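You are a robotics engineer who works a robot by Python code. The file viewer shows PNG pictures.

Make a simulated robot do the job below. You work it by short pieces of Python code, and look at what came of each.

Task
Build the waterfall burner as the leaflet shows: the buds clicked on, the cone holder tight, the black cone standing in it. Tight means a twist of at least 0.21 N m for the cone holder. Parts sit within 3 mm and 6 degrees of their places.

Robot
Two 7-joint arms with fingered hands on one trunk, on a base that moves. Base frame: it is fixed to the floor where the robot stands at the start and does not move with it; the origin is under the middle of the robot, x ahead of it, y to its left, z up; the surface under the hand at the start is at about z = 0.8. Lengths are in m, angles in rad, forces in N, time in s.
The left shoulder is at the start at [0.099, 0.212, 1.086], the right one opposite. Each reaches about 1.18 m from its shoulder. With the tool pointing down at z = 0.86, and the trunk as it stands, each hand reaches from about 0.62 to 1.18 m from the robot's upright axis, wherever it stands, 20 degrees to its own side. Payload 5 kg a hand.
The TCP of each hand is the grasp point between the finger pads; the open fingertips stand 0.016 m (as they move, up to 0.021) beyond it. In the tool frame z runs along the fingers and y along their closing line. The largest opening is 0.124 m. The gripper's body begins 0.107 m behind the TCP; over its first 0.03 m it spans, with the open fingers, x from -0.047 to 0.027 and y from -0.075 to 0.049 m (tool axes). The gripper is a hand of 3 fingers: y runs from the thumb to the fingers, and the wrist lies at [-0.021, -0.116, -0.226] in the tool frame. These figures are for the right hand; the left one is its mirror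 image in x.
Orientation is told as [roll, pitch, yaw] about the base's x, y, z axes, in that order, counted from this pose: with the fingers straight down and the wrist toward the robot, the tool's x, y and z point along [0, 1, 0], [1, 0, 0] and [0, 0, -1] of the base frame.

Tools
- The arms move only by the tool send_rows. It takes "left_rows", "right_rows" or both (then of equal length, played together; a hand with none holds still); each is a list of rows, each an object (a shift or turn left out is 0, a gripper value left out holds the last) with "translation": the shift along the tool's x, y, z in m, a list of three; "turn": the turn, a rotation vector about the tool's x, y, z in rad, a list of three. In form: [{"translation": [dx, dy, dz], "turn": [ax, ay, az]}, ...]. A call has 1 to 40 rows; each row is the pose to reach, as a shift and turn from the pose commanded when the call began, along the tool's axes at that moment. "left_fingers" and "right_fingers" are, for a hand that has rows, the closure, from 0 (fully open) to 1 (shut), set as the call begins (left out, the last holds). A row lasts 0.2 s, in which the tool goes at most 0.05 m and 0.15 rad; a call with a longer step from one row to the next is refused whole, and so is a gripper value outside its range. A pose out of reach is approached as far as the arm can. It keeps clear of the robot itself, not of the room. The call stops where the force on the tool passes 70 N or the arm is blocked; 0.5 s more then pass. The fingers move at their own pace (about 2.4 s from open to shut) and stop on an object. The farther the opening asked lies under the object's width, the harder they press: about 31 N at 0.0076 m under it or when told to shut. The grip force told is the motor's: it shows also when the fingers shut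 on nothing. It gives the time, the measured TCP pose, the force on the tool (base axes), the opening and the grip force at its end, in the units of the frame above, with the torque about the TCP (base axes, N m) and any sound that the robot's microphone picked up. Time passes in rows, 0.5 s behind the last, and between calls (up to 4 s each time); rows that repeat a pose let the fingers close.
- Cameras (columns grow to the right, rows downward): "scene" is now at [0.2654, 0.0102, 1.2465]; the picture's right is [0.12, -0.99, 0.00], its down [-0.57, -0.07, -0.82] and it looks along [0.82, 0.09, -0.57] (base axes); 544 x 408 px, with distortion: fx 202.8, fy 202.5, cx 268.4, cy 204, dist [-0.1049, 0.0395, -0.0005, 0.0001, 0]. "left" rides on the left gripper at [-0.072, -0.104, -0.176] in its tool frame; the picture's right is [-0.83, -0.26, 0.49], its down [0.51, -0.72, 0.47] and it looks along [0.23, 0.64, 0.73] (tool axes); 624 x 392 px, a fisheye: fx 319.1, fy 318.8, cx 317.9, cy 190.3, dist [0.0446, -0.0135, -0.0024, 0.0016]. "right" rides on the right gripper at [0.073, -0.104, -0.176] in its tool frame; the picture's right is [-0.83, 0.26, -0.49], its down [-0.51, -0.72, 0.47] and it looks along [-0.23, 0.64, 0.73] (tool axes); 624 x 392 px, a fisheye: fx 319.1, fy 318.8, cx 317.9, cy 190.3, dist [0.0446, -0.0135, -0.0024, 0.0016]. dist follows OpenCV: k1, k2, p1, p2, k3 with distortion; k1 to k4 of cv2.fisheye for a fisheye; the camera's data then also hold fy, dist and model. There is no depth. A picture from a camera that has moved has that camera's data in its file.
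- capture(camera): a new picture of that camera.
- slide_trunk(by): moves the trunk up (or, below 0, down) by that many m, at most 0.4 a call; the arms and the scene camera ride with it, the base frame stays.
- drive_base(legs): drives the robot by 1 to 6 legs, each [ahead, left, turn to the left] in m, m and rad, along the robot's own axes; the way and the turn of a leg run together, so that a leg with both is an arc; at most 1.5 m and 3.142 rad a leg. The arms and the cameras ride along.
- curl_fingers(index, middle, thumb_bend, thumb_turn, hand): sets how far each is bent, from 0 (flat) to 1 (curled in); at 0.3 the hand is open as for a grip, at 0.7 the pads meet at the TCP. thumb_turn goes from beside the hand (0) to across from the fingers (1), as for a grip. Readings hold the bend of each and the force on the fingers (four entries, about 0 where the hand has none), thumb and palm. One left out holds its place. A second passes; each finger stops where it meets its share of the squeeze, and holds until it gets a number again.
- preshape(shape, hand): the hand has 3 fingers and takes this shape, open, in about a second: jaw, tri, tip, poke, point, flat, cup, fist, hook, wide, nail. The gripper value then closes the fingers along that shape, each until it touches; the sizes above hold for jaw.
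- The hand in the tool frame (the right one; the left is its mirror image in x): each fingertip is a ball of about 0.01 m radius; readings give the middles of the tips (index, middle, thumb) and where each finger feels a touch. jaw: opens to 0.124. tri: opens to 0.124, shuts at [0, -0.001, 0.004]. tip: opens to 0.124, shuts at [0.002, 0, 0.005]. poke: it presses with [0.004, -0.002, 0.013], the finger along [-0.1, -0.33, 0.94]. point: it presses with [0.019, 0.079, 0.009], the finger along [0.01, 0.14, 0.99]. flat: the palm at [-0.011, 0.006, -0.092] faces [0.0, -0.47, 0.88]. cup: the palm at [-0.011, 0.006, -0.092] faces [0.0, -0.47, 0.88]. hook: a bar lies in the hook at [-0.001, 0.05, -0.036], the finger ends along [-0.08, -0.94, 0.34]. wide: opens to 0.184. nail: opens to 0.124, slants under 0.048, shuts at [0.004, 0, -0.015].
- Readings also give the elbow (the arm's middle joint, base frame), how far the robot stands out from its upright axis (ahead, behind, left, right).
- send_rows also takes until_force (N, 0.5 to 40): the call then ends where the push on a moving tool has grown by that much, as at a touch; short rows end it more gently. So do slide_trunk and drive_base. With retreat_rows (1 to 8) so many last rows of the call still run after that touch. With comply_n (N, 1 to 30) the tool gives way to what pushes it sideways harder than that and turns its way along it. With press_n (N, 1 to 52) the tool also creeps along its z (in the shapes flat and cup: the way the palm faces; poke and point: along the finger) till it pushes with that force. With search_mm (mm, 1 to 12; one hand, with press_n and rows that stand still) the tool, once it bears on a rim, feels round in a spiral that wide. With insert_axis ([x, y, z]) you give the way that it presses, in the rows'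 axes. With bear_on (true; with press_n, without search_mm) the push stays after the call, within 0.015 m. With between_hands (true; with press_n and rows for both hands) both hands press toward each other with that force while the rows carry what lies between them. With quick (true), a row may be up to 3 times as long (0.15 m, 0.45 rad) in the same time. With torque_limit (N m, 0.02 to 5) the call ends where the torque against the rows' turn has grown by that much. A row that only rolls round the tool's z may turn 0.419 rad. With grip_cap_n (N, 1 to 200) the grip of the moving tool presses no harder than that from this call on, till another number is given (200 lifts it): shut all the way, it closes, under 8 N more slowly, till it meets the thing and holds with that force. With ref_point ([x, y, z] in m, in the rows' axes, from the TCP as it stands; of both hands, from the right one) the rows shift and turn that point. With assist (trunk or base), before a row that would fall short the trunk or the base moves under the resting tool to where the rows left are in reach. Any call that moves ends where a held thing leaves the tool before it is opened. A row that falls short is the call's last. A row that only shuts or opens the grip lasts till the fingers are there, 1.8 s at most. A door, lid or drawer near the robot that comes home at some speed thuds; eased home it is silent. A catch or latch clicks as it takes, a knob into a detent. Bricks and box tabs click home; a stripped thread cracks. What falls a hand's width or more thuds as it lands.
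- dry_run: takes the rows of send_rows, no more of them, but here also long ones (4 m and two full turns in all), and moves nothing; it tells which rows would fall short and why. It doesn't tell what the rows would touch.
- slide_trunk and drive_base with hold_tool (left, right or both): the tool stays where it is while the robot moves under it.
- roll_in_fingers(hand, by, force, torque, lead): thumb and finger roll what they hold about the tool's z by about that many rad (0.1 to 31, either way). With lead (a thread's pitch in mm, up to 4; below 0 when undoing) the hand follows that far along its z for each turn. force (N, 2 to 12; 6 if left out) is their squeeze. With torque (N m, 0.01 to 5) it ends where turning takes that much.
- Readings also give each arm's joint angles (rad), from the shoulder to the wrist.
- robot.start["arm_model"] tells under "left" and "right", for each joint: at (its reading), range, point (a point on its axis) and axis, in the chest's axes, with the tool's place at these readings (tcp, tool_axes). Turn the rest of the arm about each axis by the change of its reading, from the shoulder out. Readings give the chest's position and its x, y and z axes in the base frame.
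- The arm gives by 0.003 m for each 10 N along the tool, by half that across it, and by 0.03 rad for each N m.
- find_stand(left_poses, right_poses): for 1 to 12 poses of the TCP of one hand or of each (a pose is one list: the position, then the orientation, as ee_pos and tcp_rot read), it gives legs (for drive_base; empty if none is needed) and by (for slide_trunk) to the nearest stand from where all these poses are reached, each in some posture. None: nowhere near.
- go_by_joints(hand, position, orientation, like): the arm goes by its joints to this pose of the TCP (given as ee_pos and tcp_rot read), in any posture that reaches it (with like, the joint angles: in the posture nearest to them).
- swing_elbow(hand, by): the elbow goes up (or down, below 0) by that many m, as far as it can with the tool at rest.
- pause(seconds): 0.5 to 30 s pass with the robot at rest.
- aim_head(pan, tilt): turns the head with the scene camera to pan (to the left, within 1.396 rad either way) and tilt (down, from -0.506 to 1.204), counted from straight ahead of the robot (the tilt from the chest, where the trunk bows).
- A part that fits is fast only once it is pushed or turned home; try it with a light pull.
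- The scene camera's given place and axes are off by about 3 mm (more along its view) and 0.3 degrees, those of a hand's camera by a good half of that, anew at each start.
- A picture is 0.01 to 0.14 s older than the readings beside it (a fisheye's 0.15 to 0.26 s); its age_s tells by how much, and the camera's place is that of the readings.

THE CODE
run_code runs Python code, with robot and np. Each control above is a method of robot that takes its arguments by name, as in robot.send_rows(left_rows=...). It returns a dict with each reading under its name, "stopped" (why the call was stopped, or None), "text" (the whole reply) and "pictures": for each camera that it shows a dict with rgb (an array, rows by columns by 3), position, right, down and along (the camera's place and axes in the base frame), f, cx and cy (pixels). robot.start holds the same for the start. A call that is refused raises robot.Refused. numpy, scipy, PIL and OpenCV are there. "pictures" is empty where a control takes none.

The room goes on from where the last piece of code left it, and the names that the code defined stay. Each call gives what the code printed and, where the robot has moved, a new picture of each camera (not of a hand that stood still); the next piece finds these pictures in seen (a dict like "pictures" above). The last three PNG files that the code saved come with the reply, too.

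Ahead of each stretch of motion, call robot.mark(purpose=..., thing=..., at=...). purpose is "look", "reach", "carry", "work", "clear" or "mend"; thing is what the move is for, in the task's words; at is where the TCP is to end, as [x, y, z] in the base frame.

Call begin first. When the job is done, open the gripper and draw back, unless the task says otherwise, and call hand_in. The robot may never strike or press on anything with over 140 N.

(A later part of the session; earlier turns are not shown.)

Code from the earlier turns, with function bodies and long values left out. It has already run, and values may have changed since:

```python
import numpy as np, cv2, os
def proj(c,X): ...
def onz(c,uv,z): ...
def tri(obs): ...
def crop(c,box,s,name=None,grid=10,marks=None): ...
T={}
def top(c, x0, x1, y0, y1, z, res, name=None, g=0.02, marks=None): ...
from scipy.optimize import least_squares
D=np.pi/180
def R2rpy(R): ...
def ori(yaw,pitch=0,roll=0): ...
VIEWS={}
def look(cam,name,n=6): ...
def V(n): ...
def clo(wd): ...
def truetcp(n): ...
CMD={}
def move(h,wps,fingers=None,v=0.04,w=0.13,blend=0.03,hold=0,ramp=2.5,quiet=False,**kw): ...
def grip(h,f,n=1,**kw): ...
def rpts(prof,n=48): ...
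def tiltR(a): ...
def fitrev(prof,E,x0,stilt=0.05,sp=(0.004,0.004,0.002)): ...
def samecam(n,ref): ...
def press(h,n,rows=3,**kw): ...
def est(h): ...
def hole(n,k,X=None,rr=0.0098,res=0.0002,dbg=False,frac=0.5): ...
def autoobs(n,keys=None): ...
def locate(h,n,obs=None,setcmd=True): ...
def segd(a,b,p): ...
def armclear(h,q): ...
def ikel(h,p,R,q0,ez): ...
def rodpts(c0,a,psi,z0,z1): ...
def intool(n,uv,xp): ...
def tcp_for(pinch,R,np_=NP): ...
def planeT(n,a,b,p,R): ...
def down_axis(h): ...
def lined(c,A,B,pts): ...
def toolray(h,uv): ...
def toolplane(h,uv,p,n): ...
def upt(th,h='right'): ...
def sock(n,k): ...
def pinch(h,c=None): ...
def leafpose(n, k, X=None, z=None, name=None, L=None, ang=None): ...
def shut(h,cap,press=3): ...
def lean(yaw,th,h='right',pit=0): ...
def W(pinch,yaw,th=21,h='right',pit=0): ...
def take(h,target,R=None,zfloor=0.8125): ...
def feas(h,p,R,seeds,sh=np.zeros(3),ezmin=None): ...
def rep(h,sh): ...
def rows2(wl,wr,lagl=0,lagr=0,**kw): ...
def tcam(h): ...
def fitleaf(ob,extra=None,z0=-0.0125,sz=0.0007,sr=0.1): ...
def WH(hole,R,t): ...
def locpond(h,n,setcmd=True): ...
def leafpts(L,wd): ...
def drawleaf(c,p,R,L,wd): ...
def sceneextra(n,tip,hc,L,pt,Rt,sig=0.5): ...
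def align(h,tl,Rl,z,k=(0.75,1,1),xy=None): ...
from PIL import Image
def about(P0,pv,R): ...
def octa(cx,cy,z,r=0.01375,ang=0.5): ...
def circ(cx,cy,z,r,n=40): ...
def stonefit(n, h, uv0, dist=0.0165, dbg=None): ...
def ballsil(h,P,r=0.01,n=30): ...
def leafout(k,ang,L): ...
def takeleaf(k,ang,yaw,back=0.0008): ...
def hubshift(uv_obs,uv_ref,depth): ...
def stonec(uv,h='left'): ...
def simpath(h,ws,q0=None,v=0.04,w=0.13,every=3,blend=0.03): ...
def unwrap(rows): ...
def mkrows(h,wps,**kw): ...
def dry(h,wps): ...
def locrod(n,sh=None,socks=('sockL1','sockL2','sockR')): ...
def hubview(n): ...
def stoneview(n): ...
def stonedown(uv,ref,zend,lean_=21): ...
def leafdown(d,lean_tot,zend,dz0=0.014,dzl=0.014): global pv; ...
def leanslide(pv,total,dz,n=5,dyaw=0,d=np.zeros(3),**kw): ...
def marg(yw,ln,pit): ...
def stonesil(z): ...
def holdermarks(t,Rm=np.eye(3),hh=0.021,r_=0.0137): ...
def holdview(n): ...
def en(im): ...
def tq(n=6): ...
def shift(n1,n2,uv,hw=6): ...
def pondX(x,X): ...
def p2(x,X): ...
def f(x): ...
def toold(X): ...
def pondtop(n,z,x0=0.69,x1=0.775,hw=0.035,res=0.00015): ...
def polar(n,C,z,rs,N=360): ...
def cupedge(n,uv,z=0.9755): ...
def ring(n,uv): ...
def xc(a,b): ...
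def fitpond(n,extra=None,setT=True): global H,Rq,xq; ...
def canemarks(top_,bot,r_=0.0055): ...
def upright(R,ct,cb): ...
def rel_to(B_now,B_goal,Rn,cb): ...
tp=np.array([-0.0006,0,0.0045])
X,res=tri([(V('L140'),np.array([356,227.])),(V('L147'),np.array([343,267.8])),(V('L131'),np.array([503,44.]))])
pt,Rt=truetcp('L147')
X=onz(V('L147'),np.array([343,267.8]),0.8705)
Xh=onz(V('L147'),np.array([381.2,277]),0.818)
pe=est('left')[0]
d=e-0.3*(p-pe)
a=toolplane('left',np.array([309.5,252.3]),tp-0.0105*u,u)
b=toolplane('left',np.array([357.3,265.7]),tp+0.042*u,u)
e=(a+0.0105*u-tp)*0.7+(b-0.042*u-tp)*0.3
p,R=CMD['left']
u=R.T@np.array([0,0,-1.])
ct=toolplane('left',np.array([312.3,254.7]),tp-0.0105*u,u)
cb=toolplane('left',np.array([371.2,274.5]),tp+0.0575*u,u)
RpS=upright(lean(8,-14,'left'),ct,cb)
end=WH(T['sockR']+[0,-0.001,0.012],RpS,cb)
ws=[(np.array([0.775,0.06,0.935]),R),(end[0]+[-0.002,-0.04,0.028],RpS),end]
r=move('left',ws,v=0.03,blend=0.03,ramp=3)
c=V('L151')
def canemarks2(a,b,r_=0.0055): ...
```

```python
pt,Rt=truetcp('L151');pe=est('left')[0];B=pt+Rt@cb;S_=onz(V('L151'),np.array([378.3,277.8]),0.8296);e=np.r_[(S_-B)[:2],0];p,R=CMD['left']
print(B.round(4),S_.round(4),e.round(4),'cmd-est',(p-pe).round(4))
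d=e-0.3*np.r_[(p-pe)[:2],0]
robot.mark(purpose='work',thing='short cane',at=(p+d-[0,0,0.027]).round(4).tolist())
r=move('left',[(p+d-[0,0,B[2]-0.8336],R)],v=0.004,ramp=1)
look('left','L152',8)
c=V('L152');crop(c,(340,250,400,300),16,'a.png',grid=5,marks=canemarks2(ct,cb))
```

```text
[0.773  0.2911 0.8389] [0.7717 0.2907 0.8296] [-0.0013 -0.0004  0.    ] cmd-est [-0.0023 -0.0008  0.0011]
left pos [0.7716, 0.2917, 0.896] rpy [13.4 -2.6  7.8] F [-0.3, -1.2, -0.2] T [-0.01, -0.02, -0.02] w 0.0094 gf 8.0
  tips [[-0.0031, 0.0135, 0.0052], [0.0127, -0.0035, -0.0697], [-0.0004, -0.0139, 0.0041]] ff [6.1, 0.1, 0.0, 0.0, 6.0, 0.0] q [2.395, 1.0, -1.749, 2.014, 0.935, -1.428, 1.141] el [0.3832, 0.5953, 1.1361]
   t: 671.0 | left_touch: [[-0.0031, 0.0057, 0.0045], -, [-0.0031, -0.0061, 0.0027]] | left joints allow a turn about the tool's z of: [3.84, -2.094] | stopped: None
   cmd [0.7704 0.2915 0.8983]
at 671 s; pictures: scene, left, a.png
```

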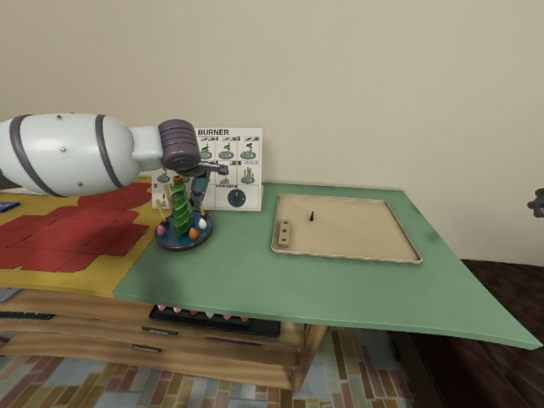

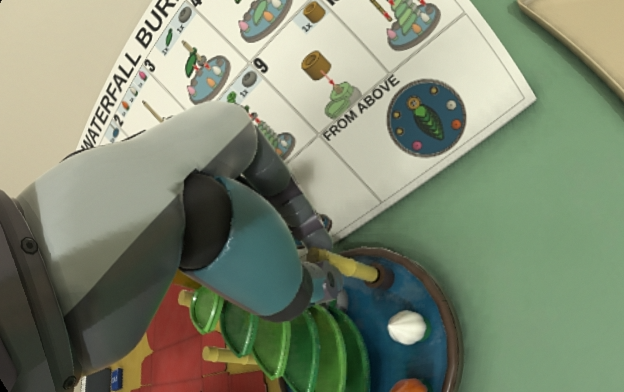

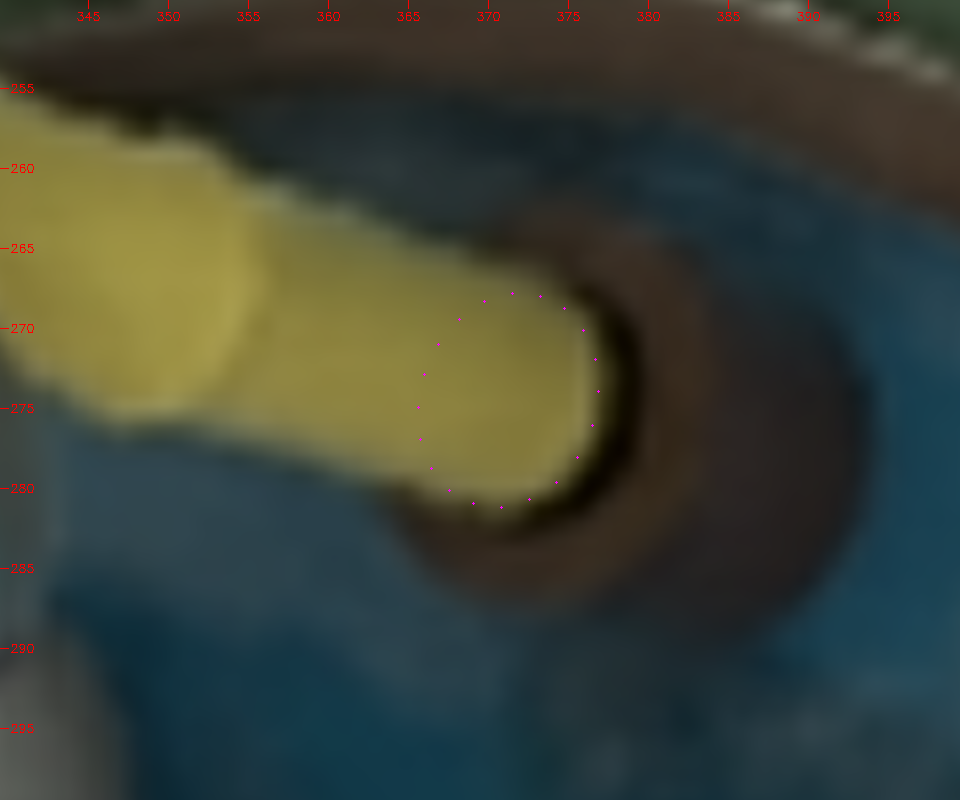

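```python
p,R=CMD['left']
robot.mark(purpose='work',thing='short cane',at=(p-[0,0,0.02]).round(4).tolist())
z0=est('left')[0][2]
r=move('left',[(p-[0,0,0.025],R)],v=0.003,ramp=1,until_force=2.2)
dz=z0-est('left')[0][2];print('sank',round(dz,4))
if dz>0.014:
    r=press('left',3,rows=3,insert_axis=down_axis('left'));print('sank',round(z0-est('left')[0][2],4))
    robot.mark(purpose='clear',thing='short cane',at=(CMD['left'][0]+[0,-0.02,0.05]).round(4).tolist())
    r=grip('left',clo(0.026),n=1)
look('left','L153',8);look('scene','S39',6);VIEWS['S39']['dx']=np.zeros(6)
c=V('L153');crop(c,(285,215,405,310),10,'a.png',grid=10,marks=proj(c,np.vstack([circ(*T['sockR'],0.0105,30),circ(*T['sockR'][:2],0.882,0.0055,20)])))
crop(V('S39'),(145,150,245,265),9,'b.png',grid=10)
```

```text
left pos [0.771, 0.2912, 0.8783] rpy [13.4 -2.6  7.8] F [0.8, 0.7, 0.8] T [-0.01, -0.03, 0.01] w 0.0093 gf 8.4
  tips [[-0.0031, 0.0135, 0.0052], [0.0127, -0.0035, -0.0697], [-0.0004, -0.0139, 0.0041]] ff [6.4, 0.0, 0.0, 0.1, 6.1, 0.0] q [2.361, 1.002, -1.751, 2.016, 0.906, -1.415, 1.155] el [0.3839, 0.5941, 1.1303]
   t: 673.5 | left_touch: [[-0.0033, 0.0052, 0.0049], -, [-0.0013, -0.0062, 0.0034]] | left joints allow a turn about the tool's z of: [3.84, -2.094] | stopped in row 10 (left hand): the force on the tool changed by as much as was asked; the commanded pose now lies on the row's line, as far along as the tool got | stopped: stopped in row 10 (left hand): the force on the tool changed by as much as was asked; the commanded pose now lies on the row's line, as far along as the tool got
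   cmd [0.7706 0.2914 0.8777]
sank 0.0189
left pos [0.7707, 0.2911, 0.878] rpy [13.3 -2.8  8. ] F [1.0, 1.0, 3.4] T [0.01, -0.02, 0.03] w 0.0093 gf 7.7
  tips [[-0.0031, 0.0135, 0.0052], [0.0127, -0.0035, -0.0697], [-0.0004, -0.0139, 0.0041]] ff [6.9, 0.0, 0.0, 0.0, 6.1, 0.0] q [2.361, 1.002, -1.749, 2.016, 0.904, -1.415, 1.157] el [0.3848, 0.5958, 1.1275]
   t: 674.2 | left_mean force: [0.56, 0.24, 2.04] | left_touch: [[-0.0034, 0.0059, 0.005], -, [-0.001, -0.0058, 0.0029]] | right_mean force: [-0.21, 0.04, -0.22] | left joints allow a turn about the tool's z of: [3.84, -2.094] | stopped: None
sank 0.0183
left pos [0.7705, 0.2919, 0.8758] rpy [13.2 -2.6  7.8] F [0.8, 0.4, -0.4] T [0.02, -0.02, -0.02] w 0.0258 gf 0.0
  tips [[-0.0015, 0.023, 0.0051], [0.0121, -0.004, -0.0565], [0.0009, -0.0233, 0.0029]] ff [0.1, 0.1, 0.0, 0.0, 0.0, 0.0] q [2.36, 1.002, -1.751, 2.018, 0.902, -1.415, 1.157] el [0.3848, 0.5958, 1.1275]
   t: 676.0 | left_mean force: [0.23, 0.14, 0.7] | right_mean force: [0.03, -0.03, 0.03] | left joints allow a turn about the tool's z of: [3.84, -2.094] | stopped: None
at 676 s; pictures: scene, left, a.png, b.png
```

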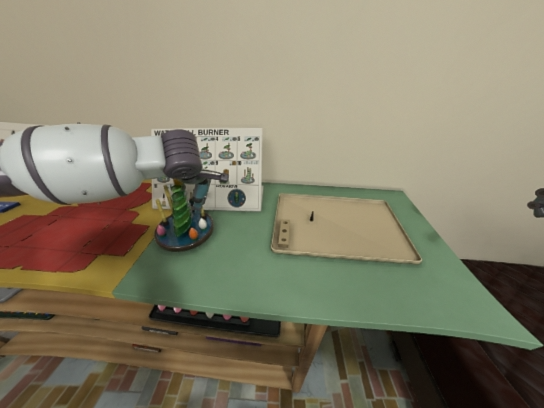

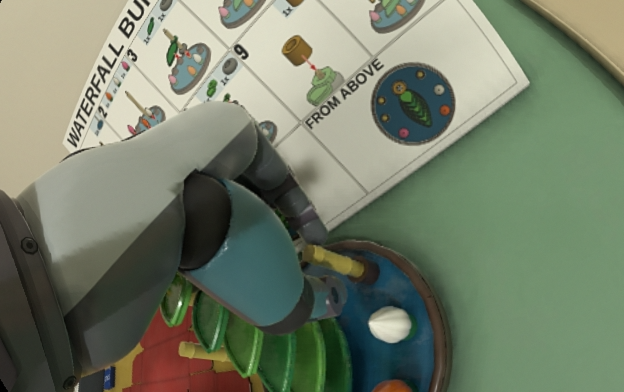

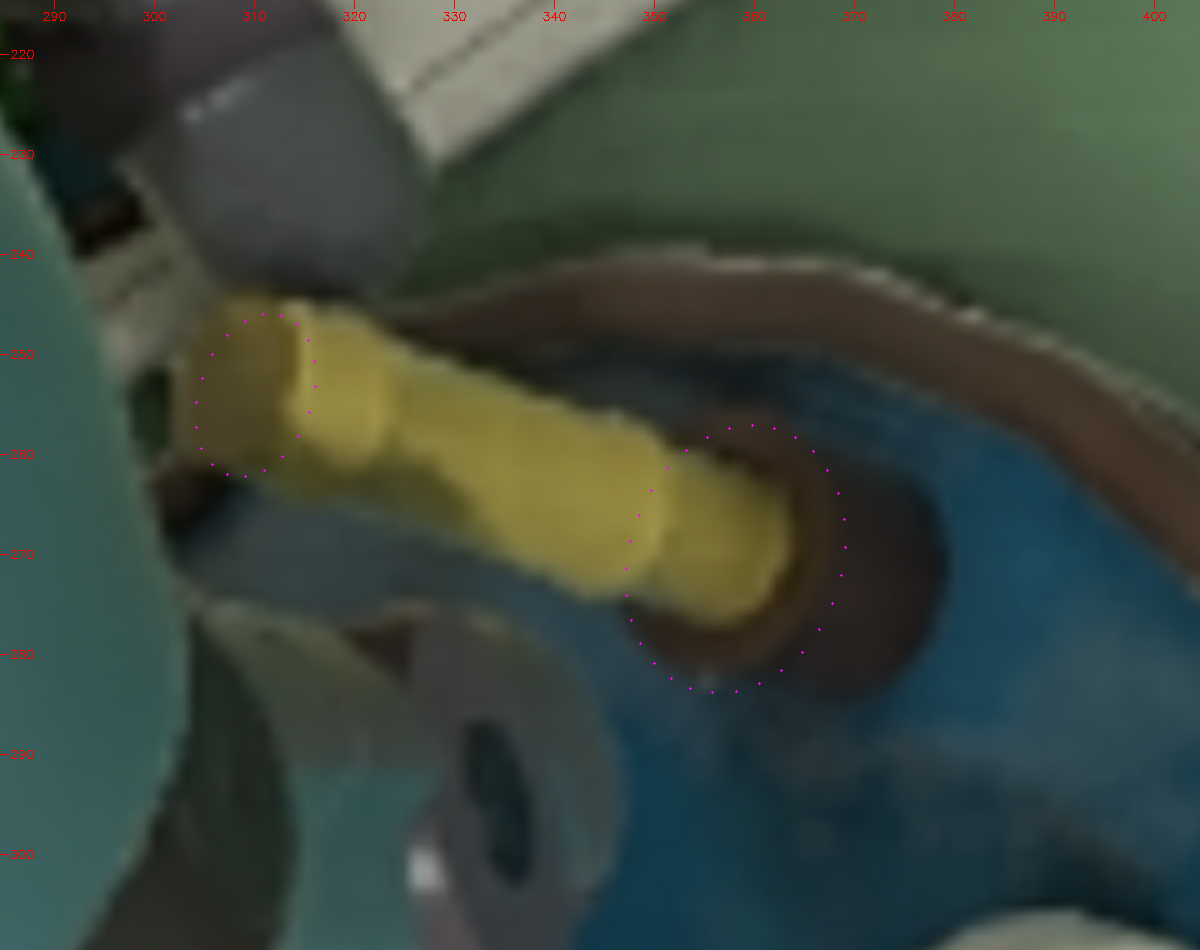

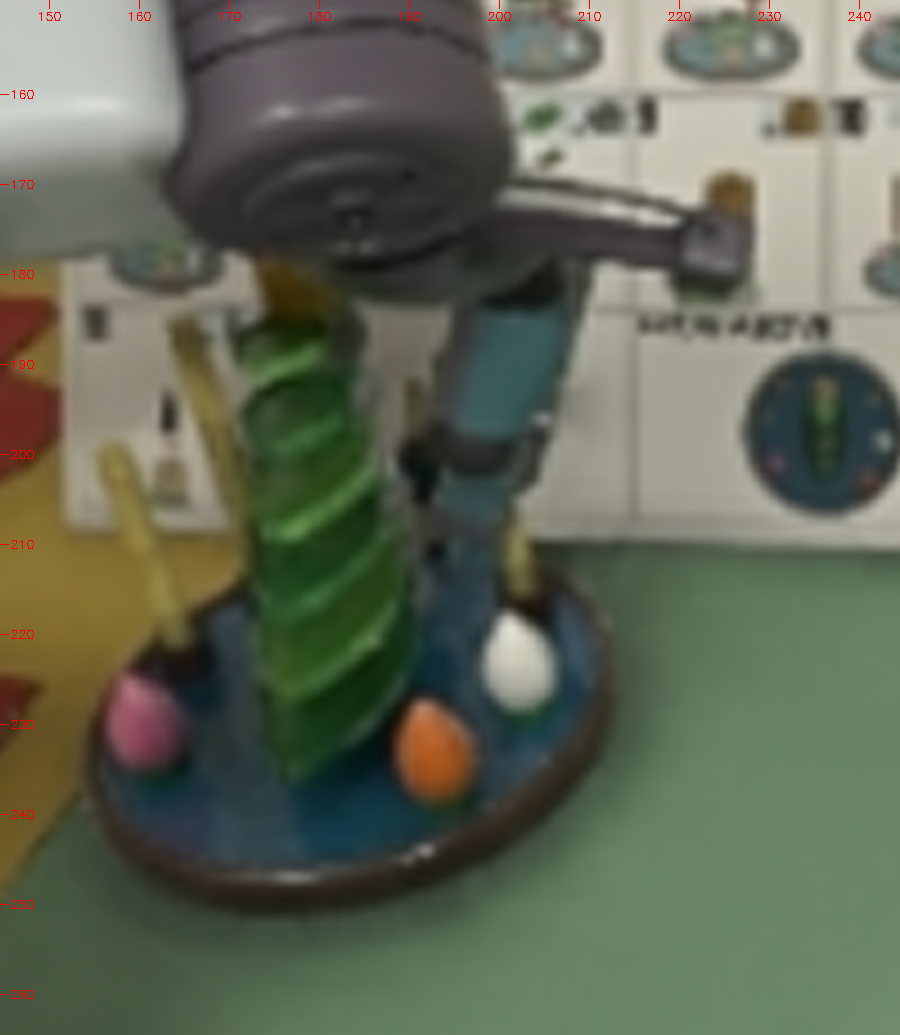

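```python
tipuv={'L148':(421.3,144.2),'L147':(441,169.3),'L150':(447.3,171),'L141':(455.5,165),'L134':(375.5,139),'L131':(495.8,19.8)}
ims=[]
for n in('L148','L150','L141','L134'):
    u=proj(V(n),(T['conebase']+T['conetip'])/2).round().astype(int);ims.append(crop(V(n),(u[0]-25,u[1]-25,u[0]+25,u[1]+25),12,grid=5))
Image.fromarray(np.vstack([np.hstack(ims[:2]),np.hstack(ims[2:])])).save('a.png')
ims=[]
for n,uv in(('L122',(321.3,256.5)),('L130',(314,253)),('L146',(397,167)),('L139',(342,175))):
    C=onz(V(n),np.array(uv,float),0.9755);c=V(n);v=C-c['position'];print(n,'tan',np.hypot(*v[:2])/-v[2],np.degrees(np.arctan2(v[1],v[0])))
    im=top(c,C[0]-0.016,C[0]+0.016,C[1]-0.016,C[1]+0.016,0.9755,0.00006,g=1)[:530,:530].astype(float);ims.append(np.clip(255*(im/110)**0.7,0,255).astype(np.uint8))
Image.fromarray(np.vstack([np.hstack(ims[:2]),np.hstack(ims[2:])])).save('b.png')
```

```text
L122 tan 0.7068976918290915 54.50123931844069
L130 tan 0.7505031127757816 29.680272793744624
L146 tan 0.7820984432019656 47.22569883312751
L139 tan 1.0421175909003788 5.3327362864893795
at 676 s; pictures: a.png, b.png
```

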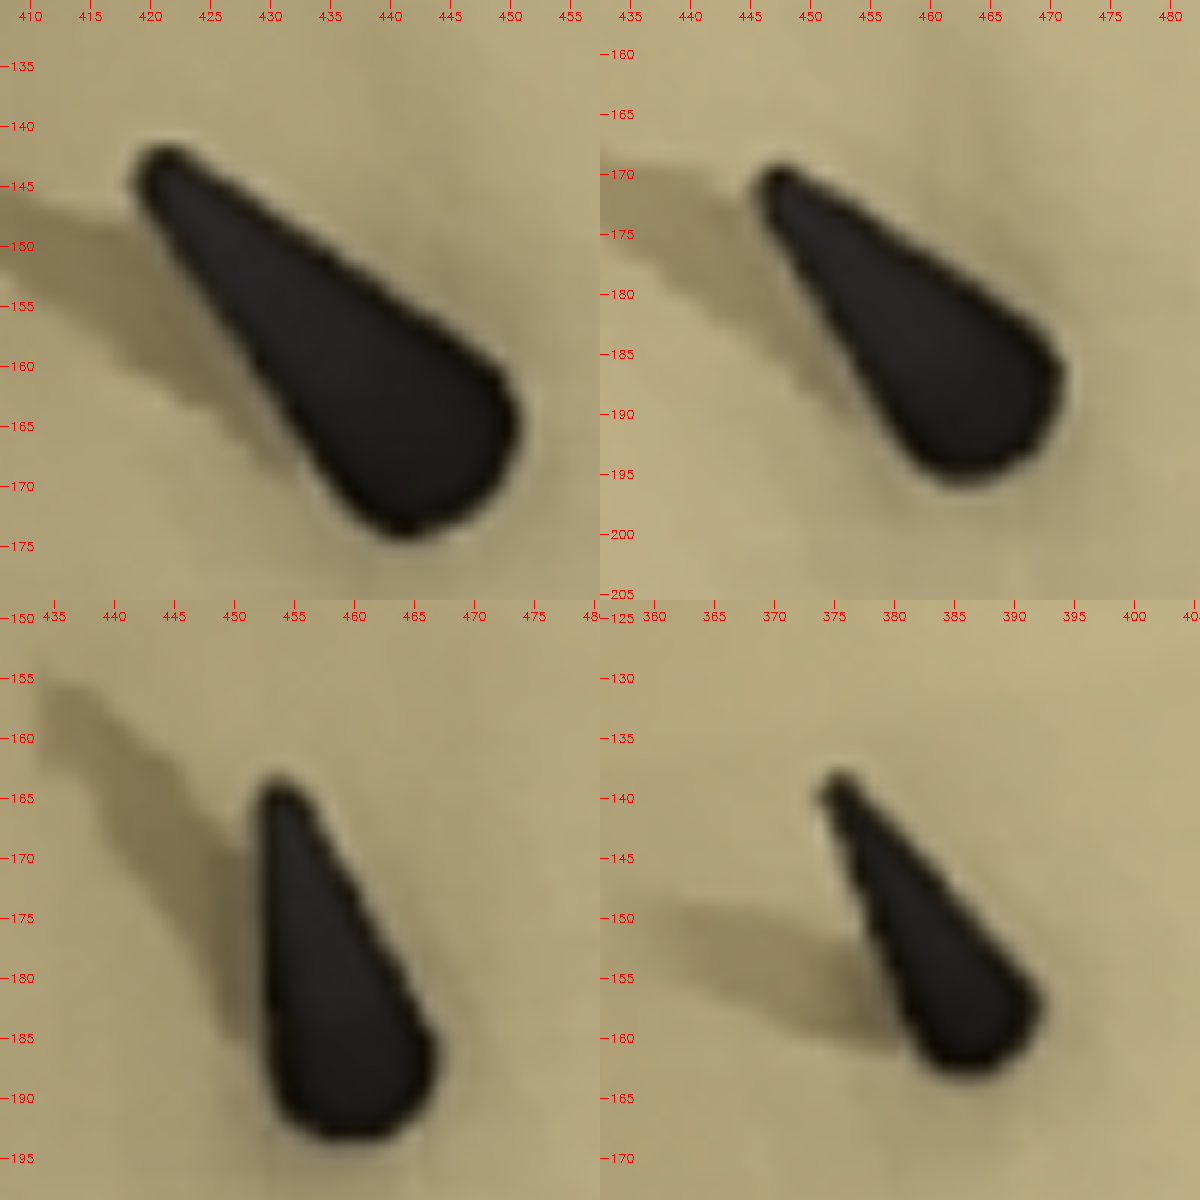

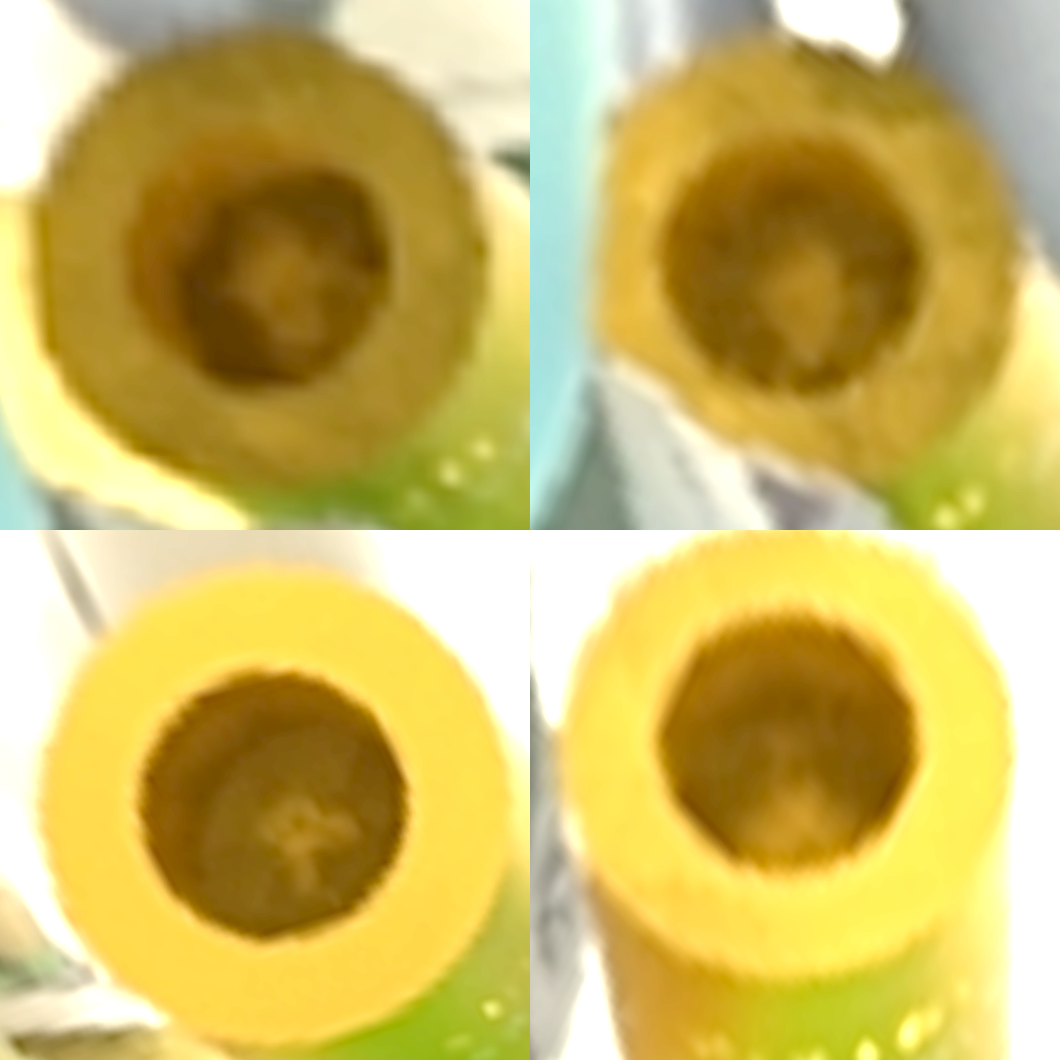

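```python
def conecont(n,X):
    c=V(n);u=proj(c,X).round().astype(int);s_=6;box=(u[0]-28,u[1]-28,u[0]+28,u[1]+28);im=crop(c,box,s_,grid=0).astype(float).mean(2)
    m=(im<(np.median(im)+28)/2).astype(np.uint8);nl,lab,stt,cen=cv2.connectedComponentsWithStats(m);j=lab[im.shape[0]//2,im.shape[1]//2]
    cs,_=cv2.findContours((lab==j).astype(np.uint8),0,1);P=cs[0][:,0].astype(float);return (P+0.5)/s_-0.5+box[:2]
def supp(P): a=np.linspace(0,2*np.pi,36,endpoint=False);return (P@np.c_[np.cos(a),np.sin(a)].T).max(0)
ns=['L148','L150','L141','L134','L147'];CC={n:supp(conecont(n,(T['conebase']+T['conetip'])/2)) for n in ns}
def g(x):
    o=[]
    for i,n in enumerate(ns):
        cx,cy=x[3+2*i:5+2*i];o.append(supp(proj(V(n),np.vstack([circ(cx,cy,0.802,x[0]),circ(cx,cy,0.802+x[2],x[1])])))-CC[n])
    return np.concatenate(o)
s=least_squares(g,np.r_[0.006,0.001,0.04,[0.824,-0.077]*5],x_scale=0.001);print(s.x[:3].round(4),s.x[3:].reshape(-1,2).round(4),s.fun.std())
cone_rb,cone_rt,cone_h=s.x[:3];CX=s.x[3:].reshape(-1,2).mean(0)
Rc_=ori(8);hp=0.0195
p,R=CMD['left']
hov=WH(np.r_[CX,0.802+0.058],Rc_,tp)
ws=[(p+np.array([0,-0.008,0.045]),R),(np.array([0.785,0.17,0.93]),lean(8,-9,'left')),(hov[0]+[-0.005,0.04,0.035],Rc_),hov]
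q=simpath('left',ws,every=3,blend=0.02);print(dry('left',ws)[:60])
```

```text
[0.007  0.0021 0.0383] [[ 0.8242 -0.0764]
 [ 0.8259 -0.0762]
 [ 0.8212 -0.0779]
 [ 0.825  -0.0773]
 [ 0.8225 -0.0769]] 0.23298797766866322
0 [0.771 0.29  0.886] [ 2.37  1.   -1.74  2.01  0.92 -1.43  1.15] 0.0 clr (array([0.291, 1.   ]), array([0.385, 0.595, 1.132]))
3 [0.78  0.213 0.927] [ 2.41  0.86 -1.69  1.97  1.02 -1.49  1.21] 0.0 clr (array([0.276, 1.   ]), array([0.43 , 0.553, 1.154]))
6 [0.797 0.096 0.919] [ 2.37  0.66 -1.66  1.88  1.05 -1.5   1.35] 0.0 clr (array([0.224, 1.   ]), array([0.492, 0.479, 1.152]))
9 [ 0.816 -0.02   0.902] [ 2.32  0.47 -1.64  1.76  1.03 -1.47  1.46] 0.0 clr (array([0.197, 0.947]), array([0.539, 0.395, 1.138]))
12 [ 0.824 -0.076  0.864] [ 2.27  0.36 -1.66  1.67  0.98 -1.45  1.52] 0.0 clr (array([0.164, 0.839]), array([0.559, 0.346, 1.118]))
every row is in reach
left fingertips at the last pose, as n
at 676 s; pictures: scene
```

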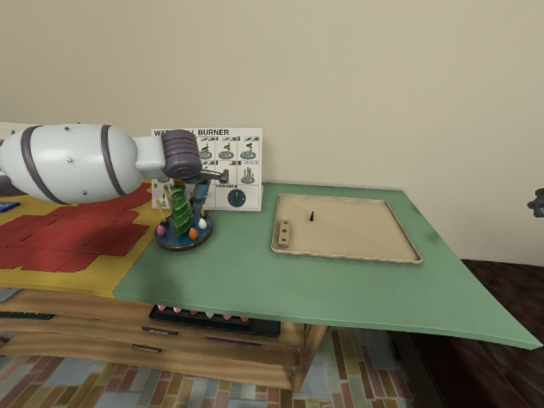

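```python
robot.mark(purpose='reach',thing='black cone',at=WH(np.r_[CX,0.802+hp],Rc_,tp)[0].round(4).tolist())
r=move('left',ws,blend=0.02)
look('left','L154',8)
c=V('L154');crop(c,(290,220,390,310),11,'a.png',grid=10,marks=proj(c,np.vstack([circ(*CX,0.802,cone_rb,20),circ(*CX,0.802+cone_h,cone_rt,8)])))
```

```text
left pos [0.8242, -0.0764, 0.8618] rpy [0.1 0.1 8.1] F [0.4, -0.3, 0.8] T [-0.02, 0.03, 0.01] w 0.0258 gf 0.0
  tips [[-0.0015, 0.023, 0.0051], [0.0121, -0.004, -0.0565], [0.0009, -0.0233, 0.0029]] ff [0.0, 0.1, 0.0, 0.0, 0.0, 0.0] q [2.265, 0.358, -1.655, 1.672, 0.979, -1.447, 1.515] el [0.5586, 0.3479, 1.1173]
   t: 678.9 | left joints allow a turn about the tool's z of: [3.84, -1.92] | stopped: None
   cmd [ 0.8236 -0.0763  0.8645]
at 679 s; pictures: scene, left, a.png
```

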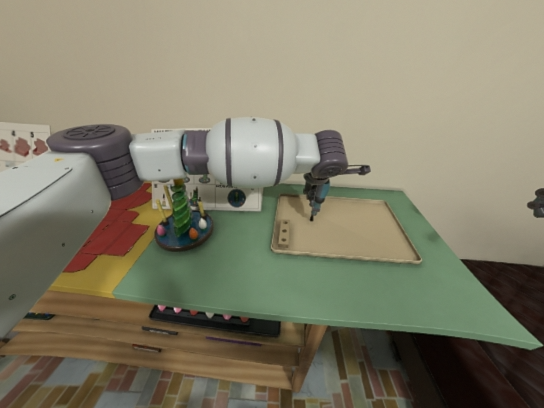

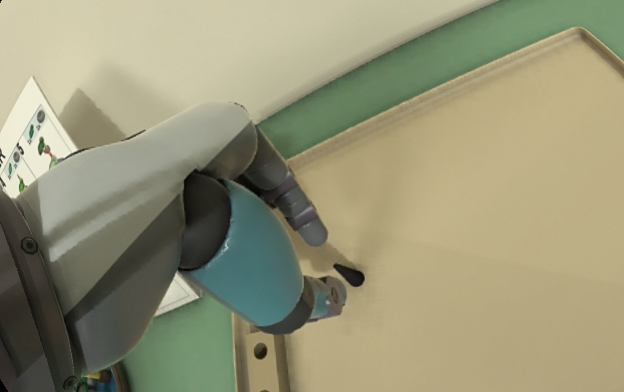

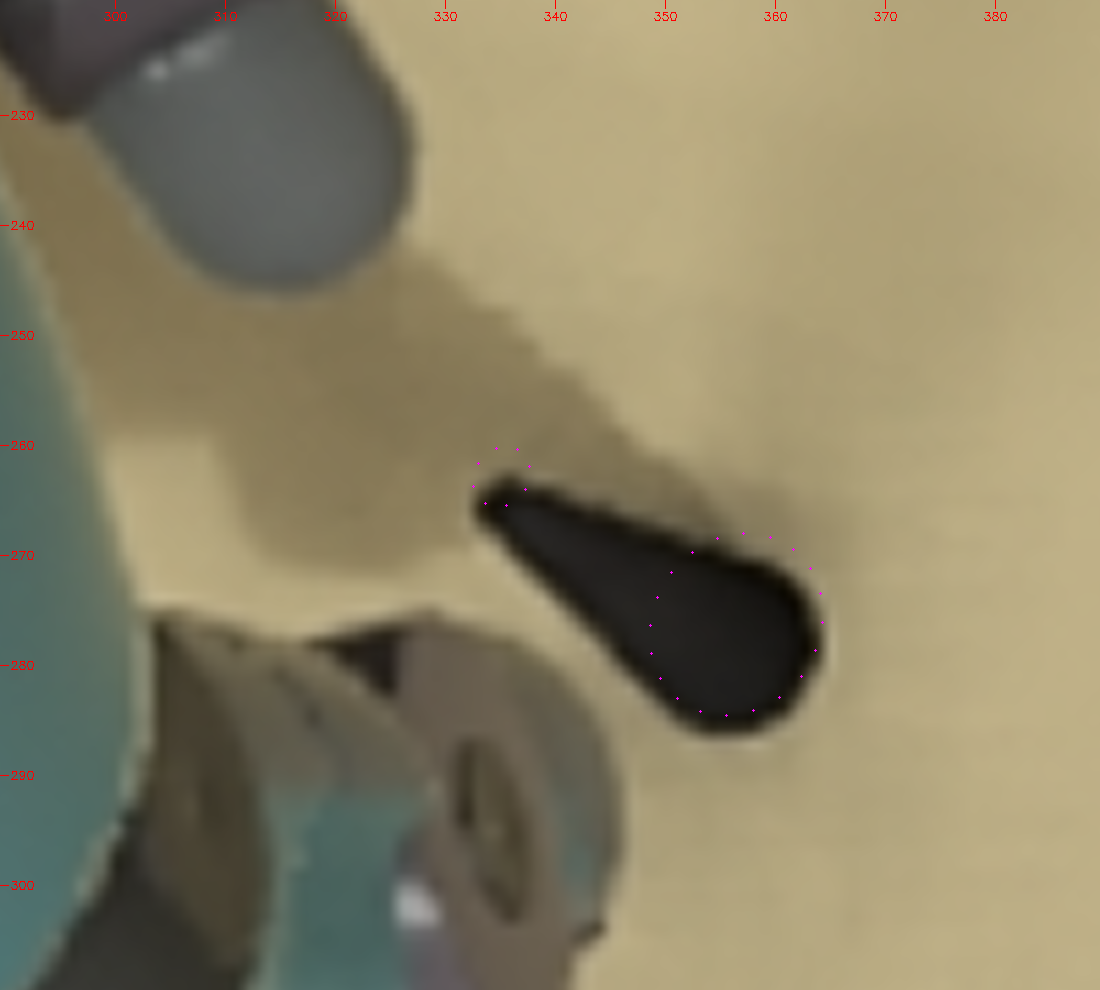

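```python
def fitcone(n,X0,zb=0.802):
    cc=supp(conecont(n,np.r_[X0,zb+0.015]))
    s=least_squares(lambda x:supp(proj(V(n),np.vstack([circ(x[0],x[1],zb,x[2]),circ(x[0],x[1],zb+x[4],x[3])])))-cc,np.r_[X0,0.007,0.002,0.038],x_scale=0.001);print('cone',s.x.round(4),s.fun.std().round(2));return s.x
x=fitcone('L154',CX)
tp2=np.array([-0.0018,-0.0002,0.0045])
pt,Rt=truetcp('L154');pe=est('left')[0];p,R=CMD['left']
e=np.r_[x[:2],0.802+hp]-(pt+Rt@tp2);print(pt.round(4),pe.round(4),p.round(4),e.round(4))
d=e-0.2*(p-pe)*[1,1,0]
robot.mark(purpose='reach',thing='black cone',at=(p+d).round(4).tolist())
r=move('left',[(p+np.r_[d[:2],-0.012],R),(p+d,R)],v=0.008,ramp=1.5,blend=0.006)
look('left','L155',8);look('scene','S40',6);VIEWS['S40']['dx']=np.zeros(6)
def conemarks(base,R=None):
    R=CMD['left'][1] if R is None else R;u=R.T@np.array([0,0,1.])
    return proj(tcam('left'),np.vstack([base+circ(0,0,0,0.0069,24)@R,base+u*cone_h+circ(0,0,0,0.002,8)@R]))
crop(V('L155'),(280,220,370,300),12,'a.png',grid=10,marks=conemarks(tp2+[0,0,hp]))
```

```text
cone [ 0.822  -0.0765  0.0069  0.002   0.0378] 0.15
[ 0.8221 -0.0736  0.861 ] [ 0.8243 -0.0756  0.8621] [ 0.8236 -0.0763  0.8645] [-0.0001 -0.001  -0.035 ]
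left pos [0.8226, -0.0766, 0.8259] rpy [0.1 0.1 8. ] F [-0.1, 0.8, 0.2] T [-0.03, 0.03, -0.01] w 0.0258 gf 0.1
  tips [[-0.0015, 0.023, 0.0051], [0.0121, -0.004, -0.0565], [0.0009, -0.0233, 0.0029]] ff [0.0, 0.1, 0.0, 0.1, 0.1, 0.0] q [2.231, 0.354, -1.684, 1.674, 0.941, -1.419, 1.543] el [0.5602, 0.3471, 1.0983]
   t: 680.4 | left joints allow a turn about the tool's z of: [3.84, -1.92] | stopped: None
   cmd [ 0.8237 -0.0772  0.8295]
at 680 s; pictures: scene, left, a.png
```

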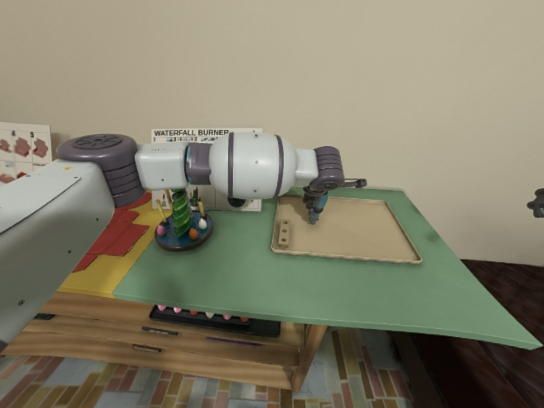

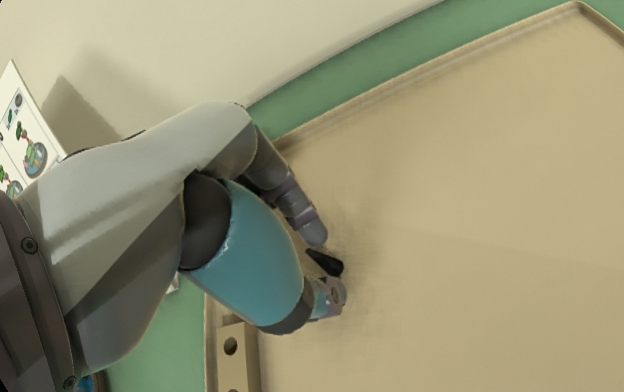

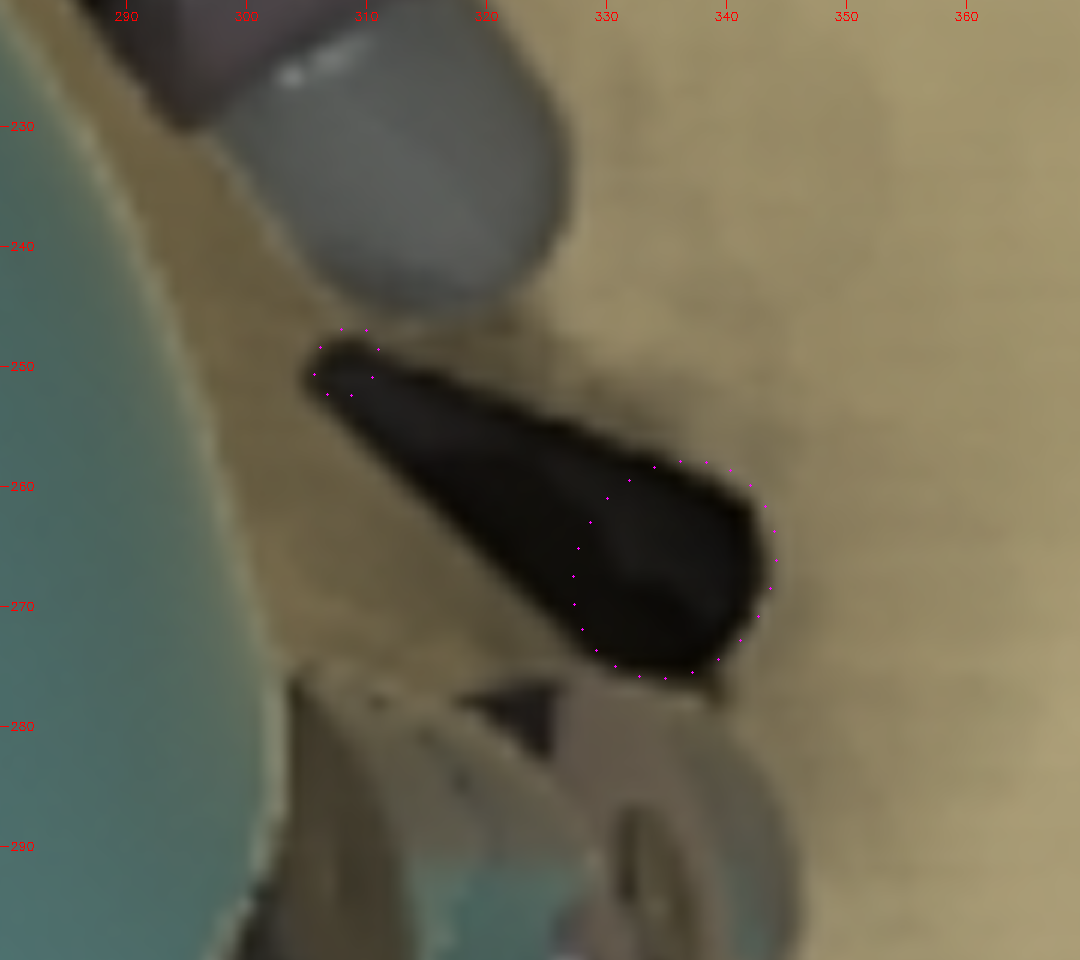

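```python
r=grip('left',1.0,n=5,grip_cap_n=4)
look('left','L156',6)
crop(V('L156'),(280,220,370,300),12,'a.png',grid=10,marks=conemarks(tp2+[0,0,hp]))
```

```text
left pos [0.8224, -0.0765, 0.8264] rpy [0.  0.1 8. ] F [0.2, -0.3, 1.0] T [0.0, -0.01, 0.01] w 0.002 gf 4.2
  tips [[-0.0033, 0.0104, 0.0064], [0.0117, -0.0043, -0.0657], [-0.0002, -0.0137, 0.0034]] ff [5.0, 0.0, 0.0, 0.1, 5.0, 0.0] q [2.231, 0.356, -1.684, 1.674, 0.939, -1.419, 1.543] el [0.5639, 0.3447, 1.0979]
   t: 682.6 | left_mean force: [0.06, -0.11, 0.63] | left_touch: [[-0.002, 0.0027, 0.0056], -, [-0.0008, -0.0058, 0.0051]] | right_mean force: [0.09, 0.11, 0.02] | left joints allow a turn about the tool's z of: [3.84, -1.92] | stopped: None
at 683 s; pictures: scene, left, a.png
```

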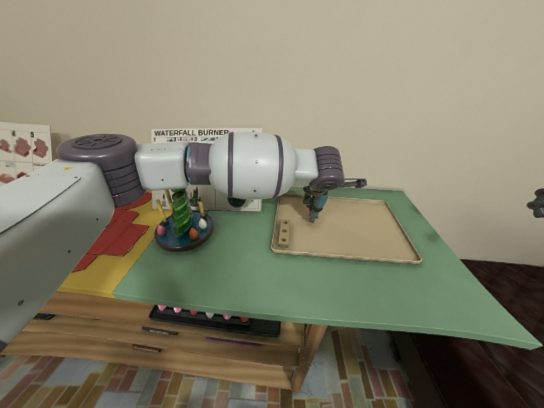

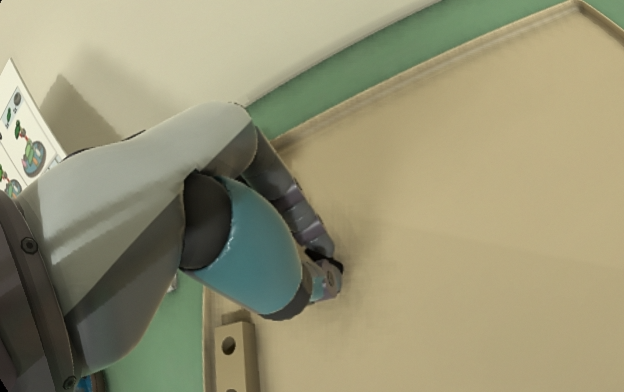

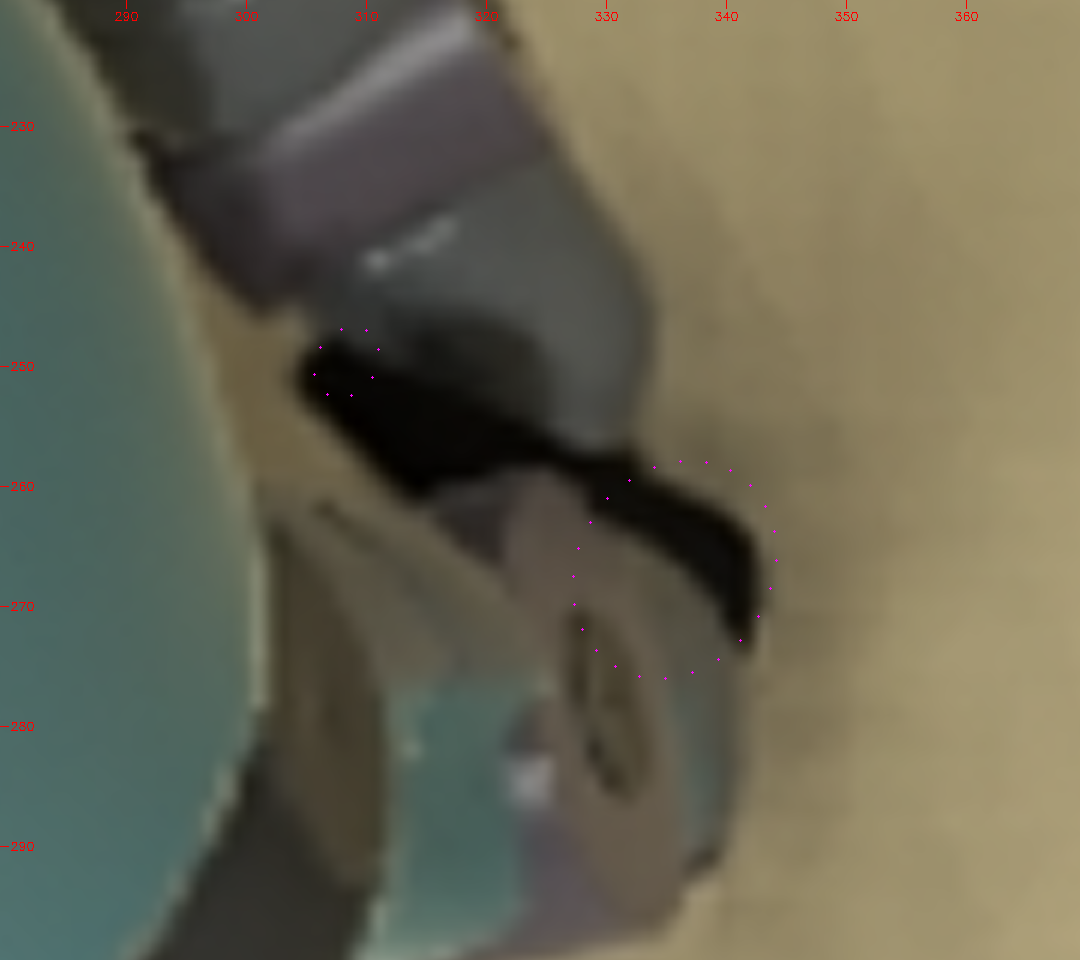

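```python
p,R=CMD['left']
robot.mark(purpose='carry',thing='black cone',at=[0.768,0.348,0.994])
r=move('left',[(p+[0,0,0.05],R)],v=0.009,ramp=1.5)
look('left','L157',10);look('scene','S41',8);VIEWS['S41']['dx']=np.zeros(6)
crop(V('L157'),(290,230,360,290),16,'a.png',grid=5,marks=conemarks(tp2+[0.0,-0.002,hp]))
pe,Re=est('left');crop(V('S41'),(295,185,335,230),18,'b.png',grid=5,marks=proj(V('S41'),[pe+Re@(tp2+[0,-0.002,z]) for z in(-0.018,0,hp)]))
look('right','R44',8);u=proj(V('R44'),pe).round().astype(int);print(u);crop(V('R44'),(u[0]-35,max(u[1]-25,0),u[0]+35,u[1]+35),12,'c.png',grid=5)
```

```text
left pos [0.8228, -0.0768, 0.8757] rpy [0.  0.1 8. ] F [0.3, 0.9, 0.8] T [0.01, -0.01, 0.04] w 0.0008 gf 3.9
  tips [[-0.0033, 0.0104, 0.0064], [0.0117, -0.0043, -0.0657], [-0.0002, -0.0137, 0.0034]] ff [4.8, 0.0, 0.0, 0.0, 4.9, 0.0] q [2.279, 0.358, -1.644, 1.676, 0.997, -1.457, 1.508] el [0.5578, 0.3468, 1.1249]
   t: 684.6 | left_touch: [[-0.0023, 0.0026, 0.0057], -, [-0.0004, -0.005, 0.0051]] | left joints allow a turn about the tool's z of: [3.84, -2.094] | stopped: None
   cmd [ 0.8237 -0.0772  0.8795]
[82 25]
at 685 s; pictures: scene, left, a.png, b.png, c.png
```

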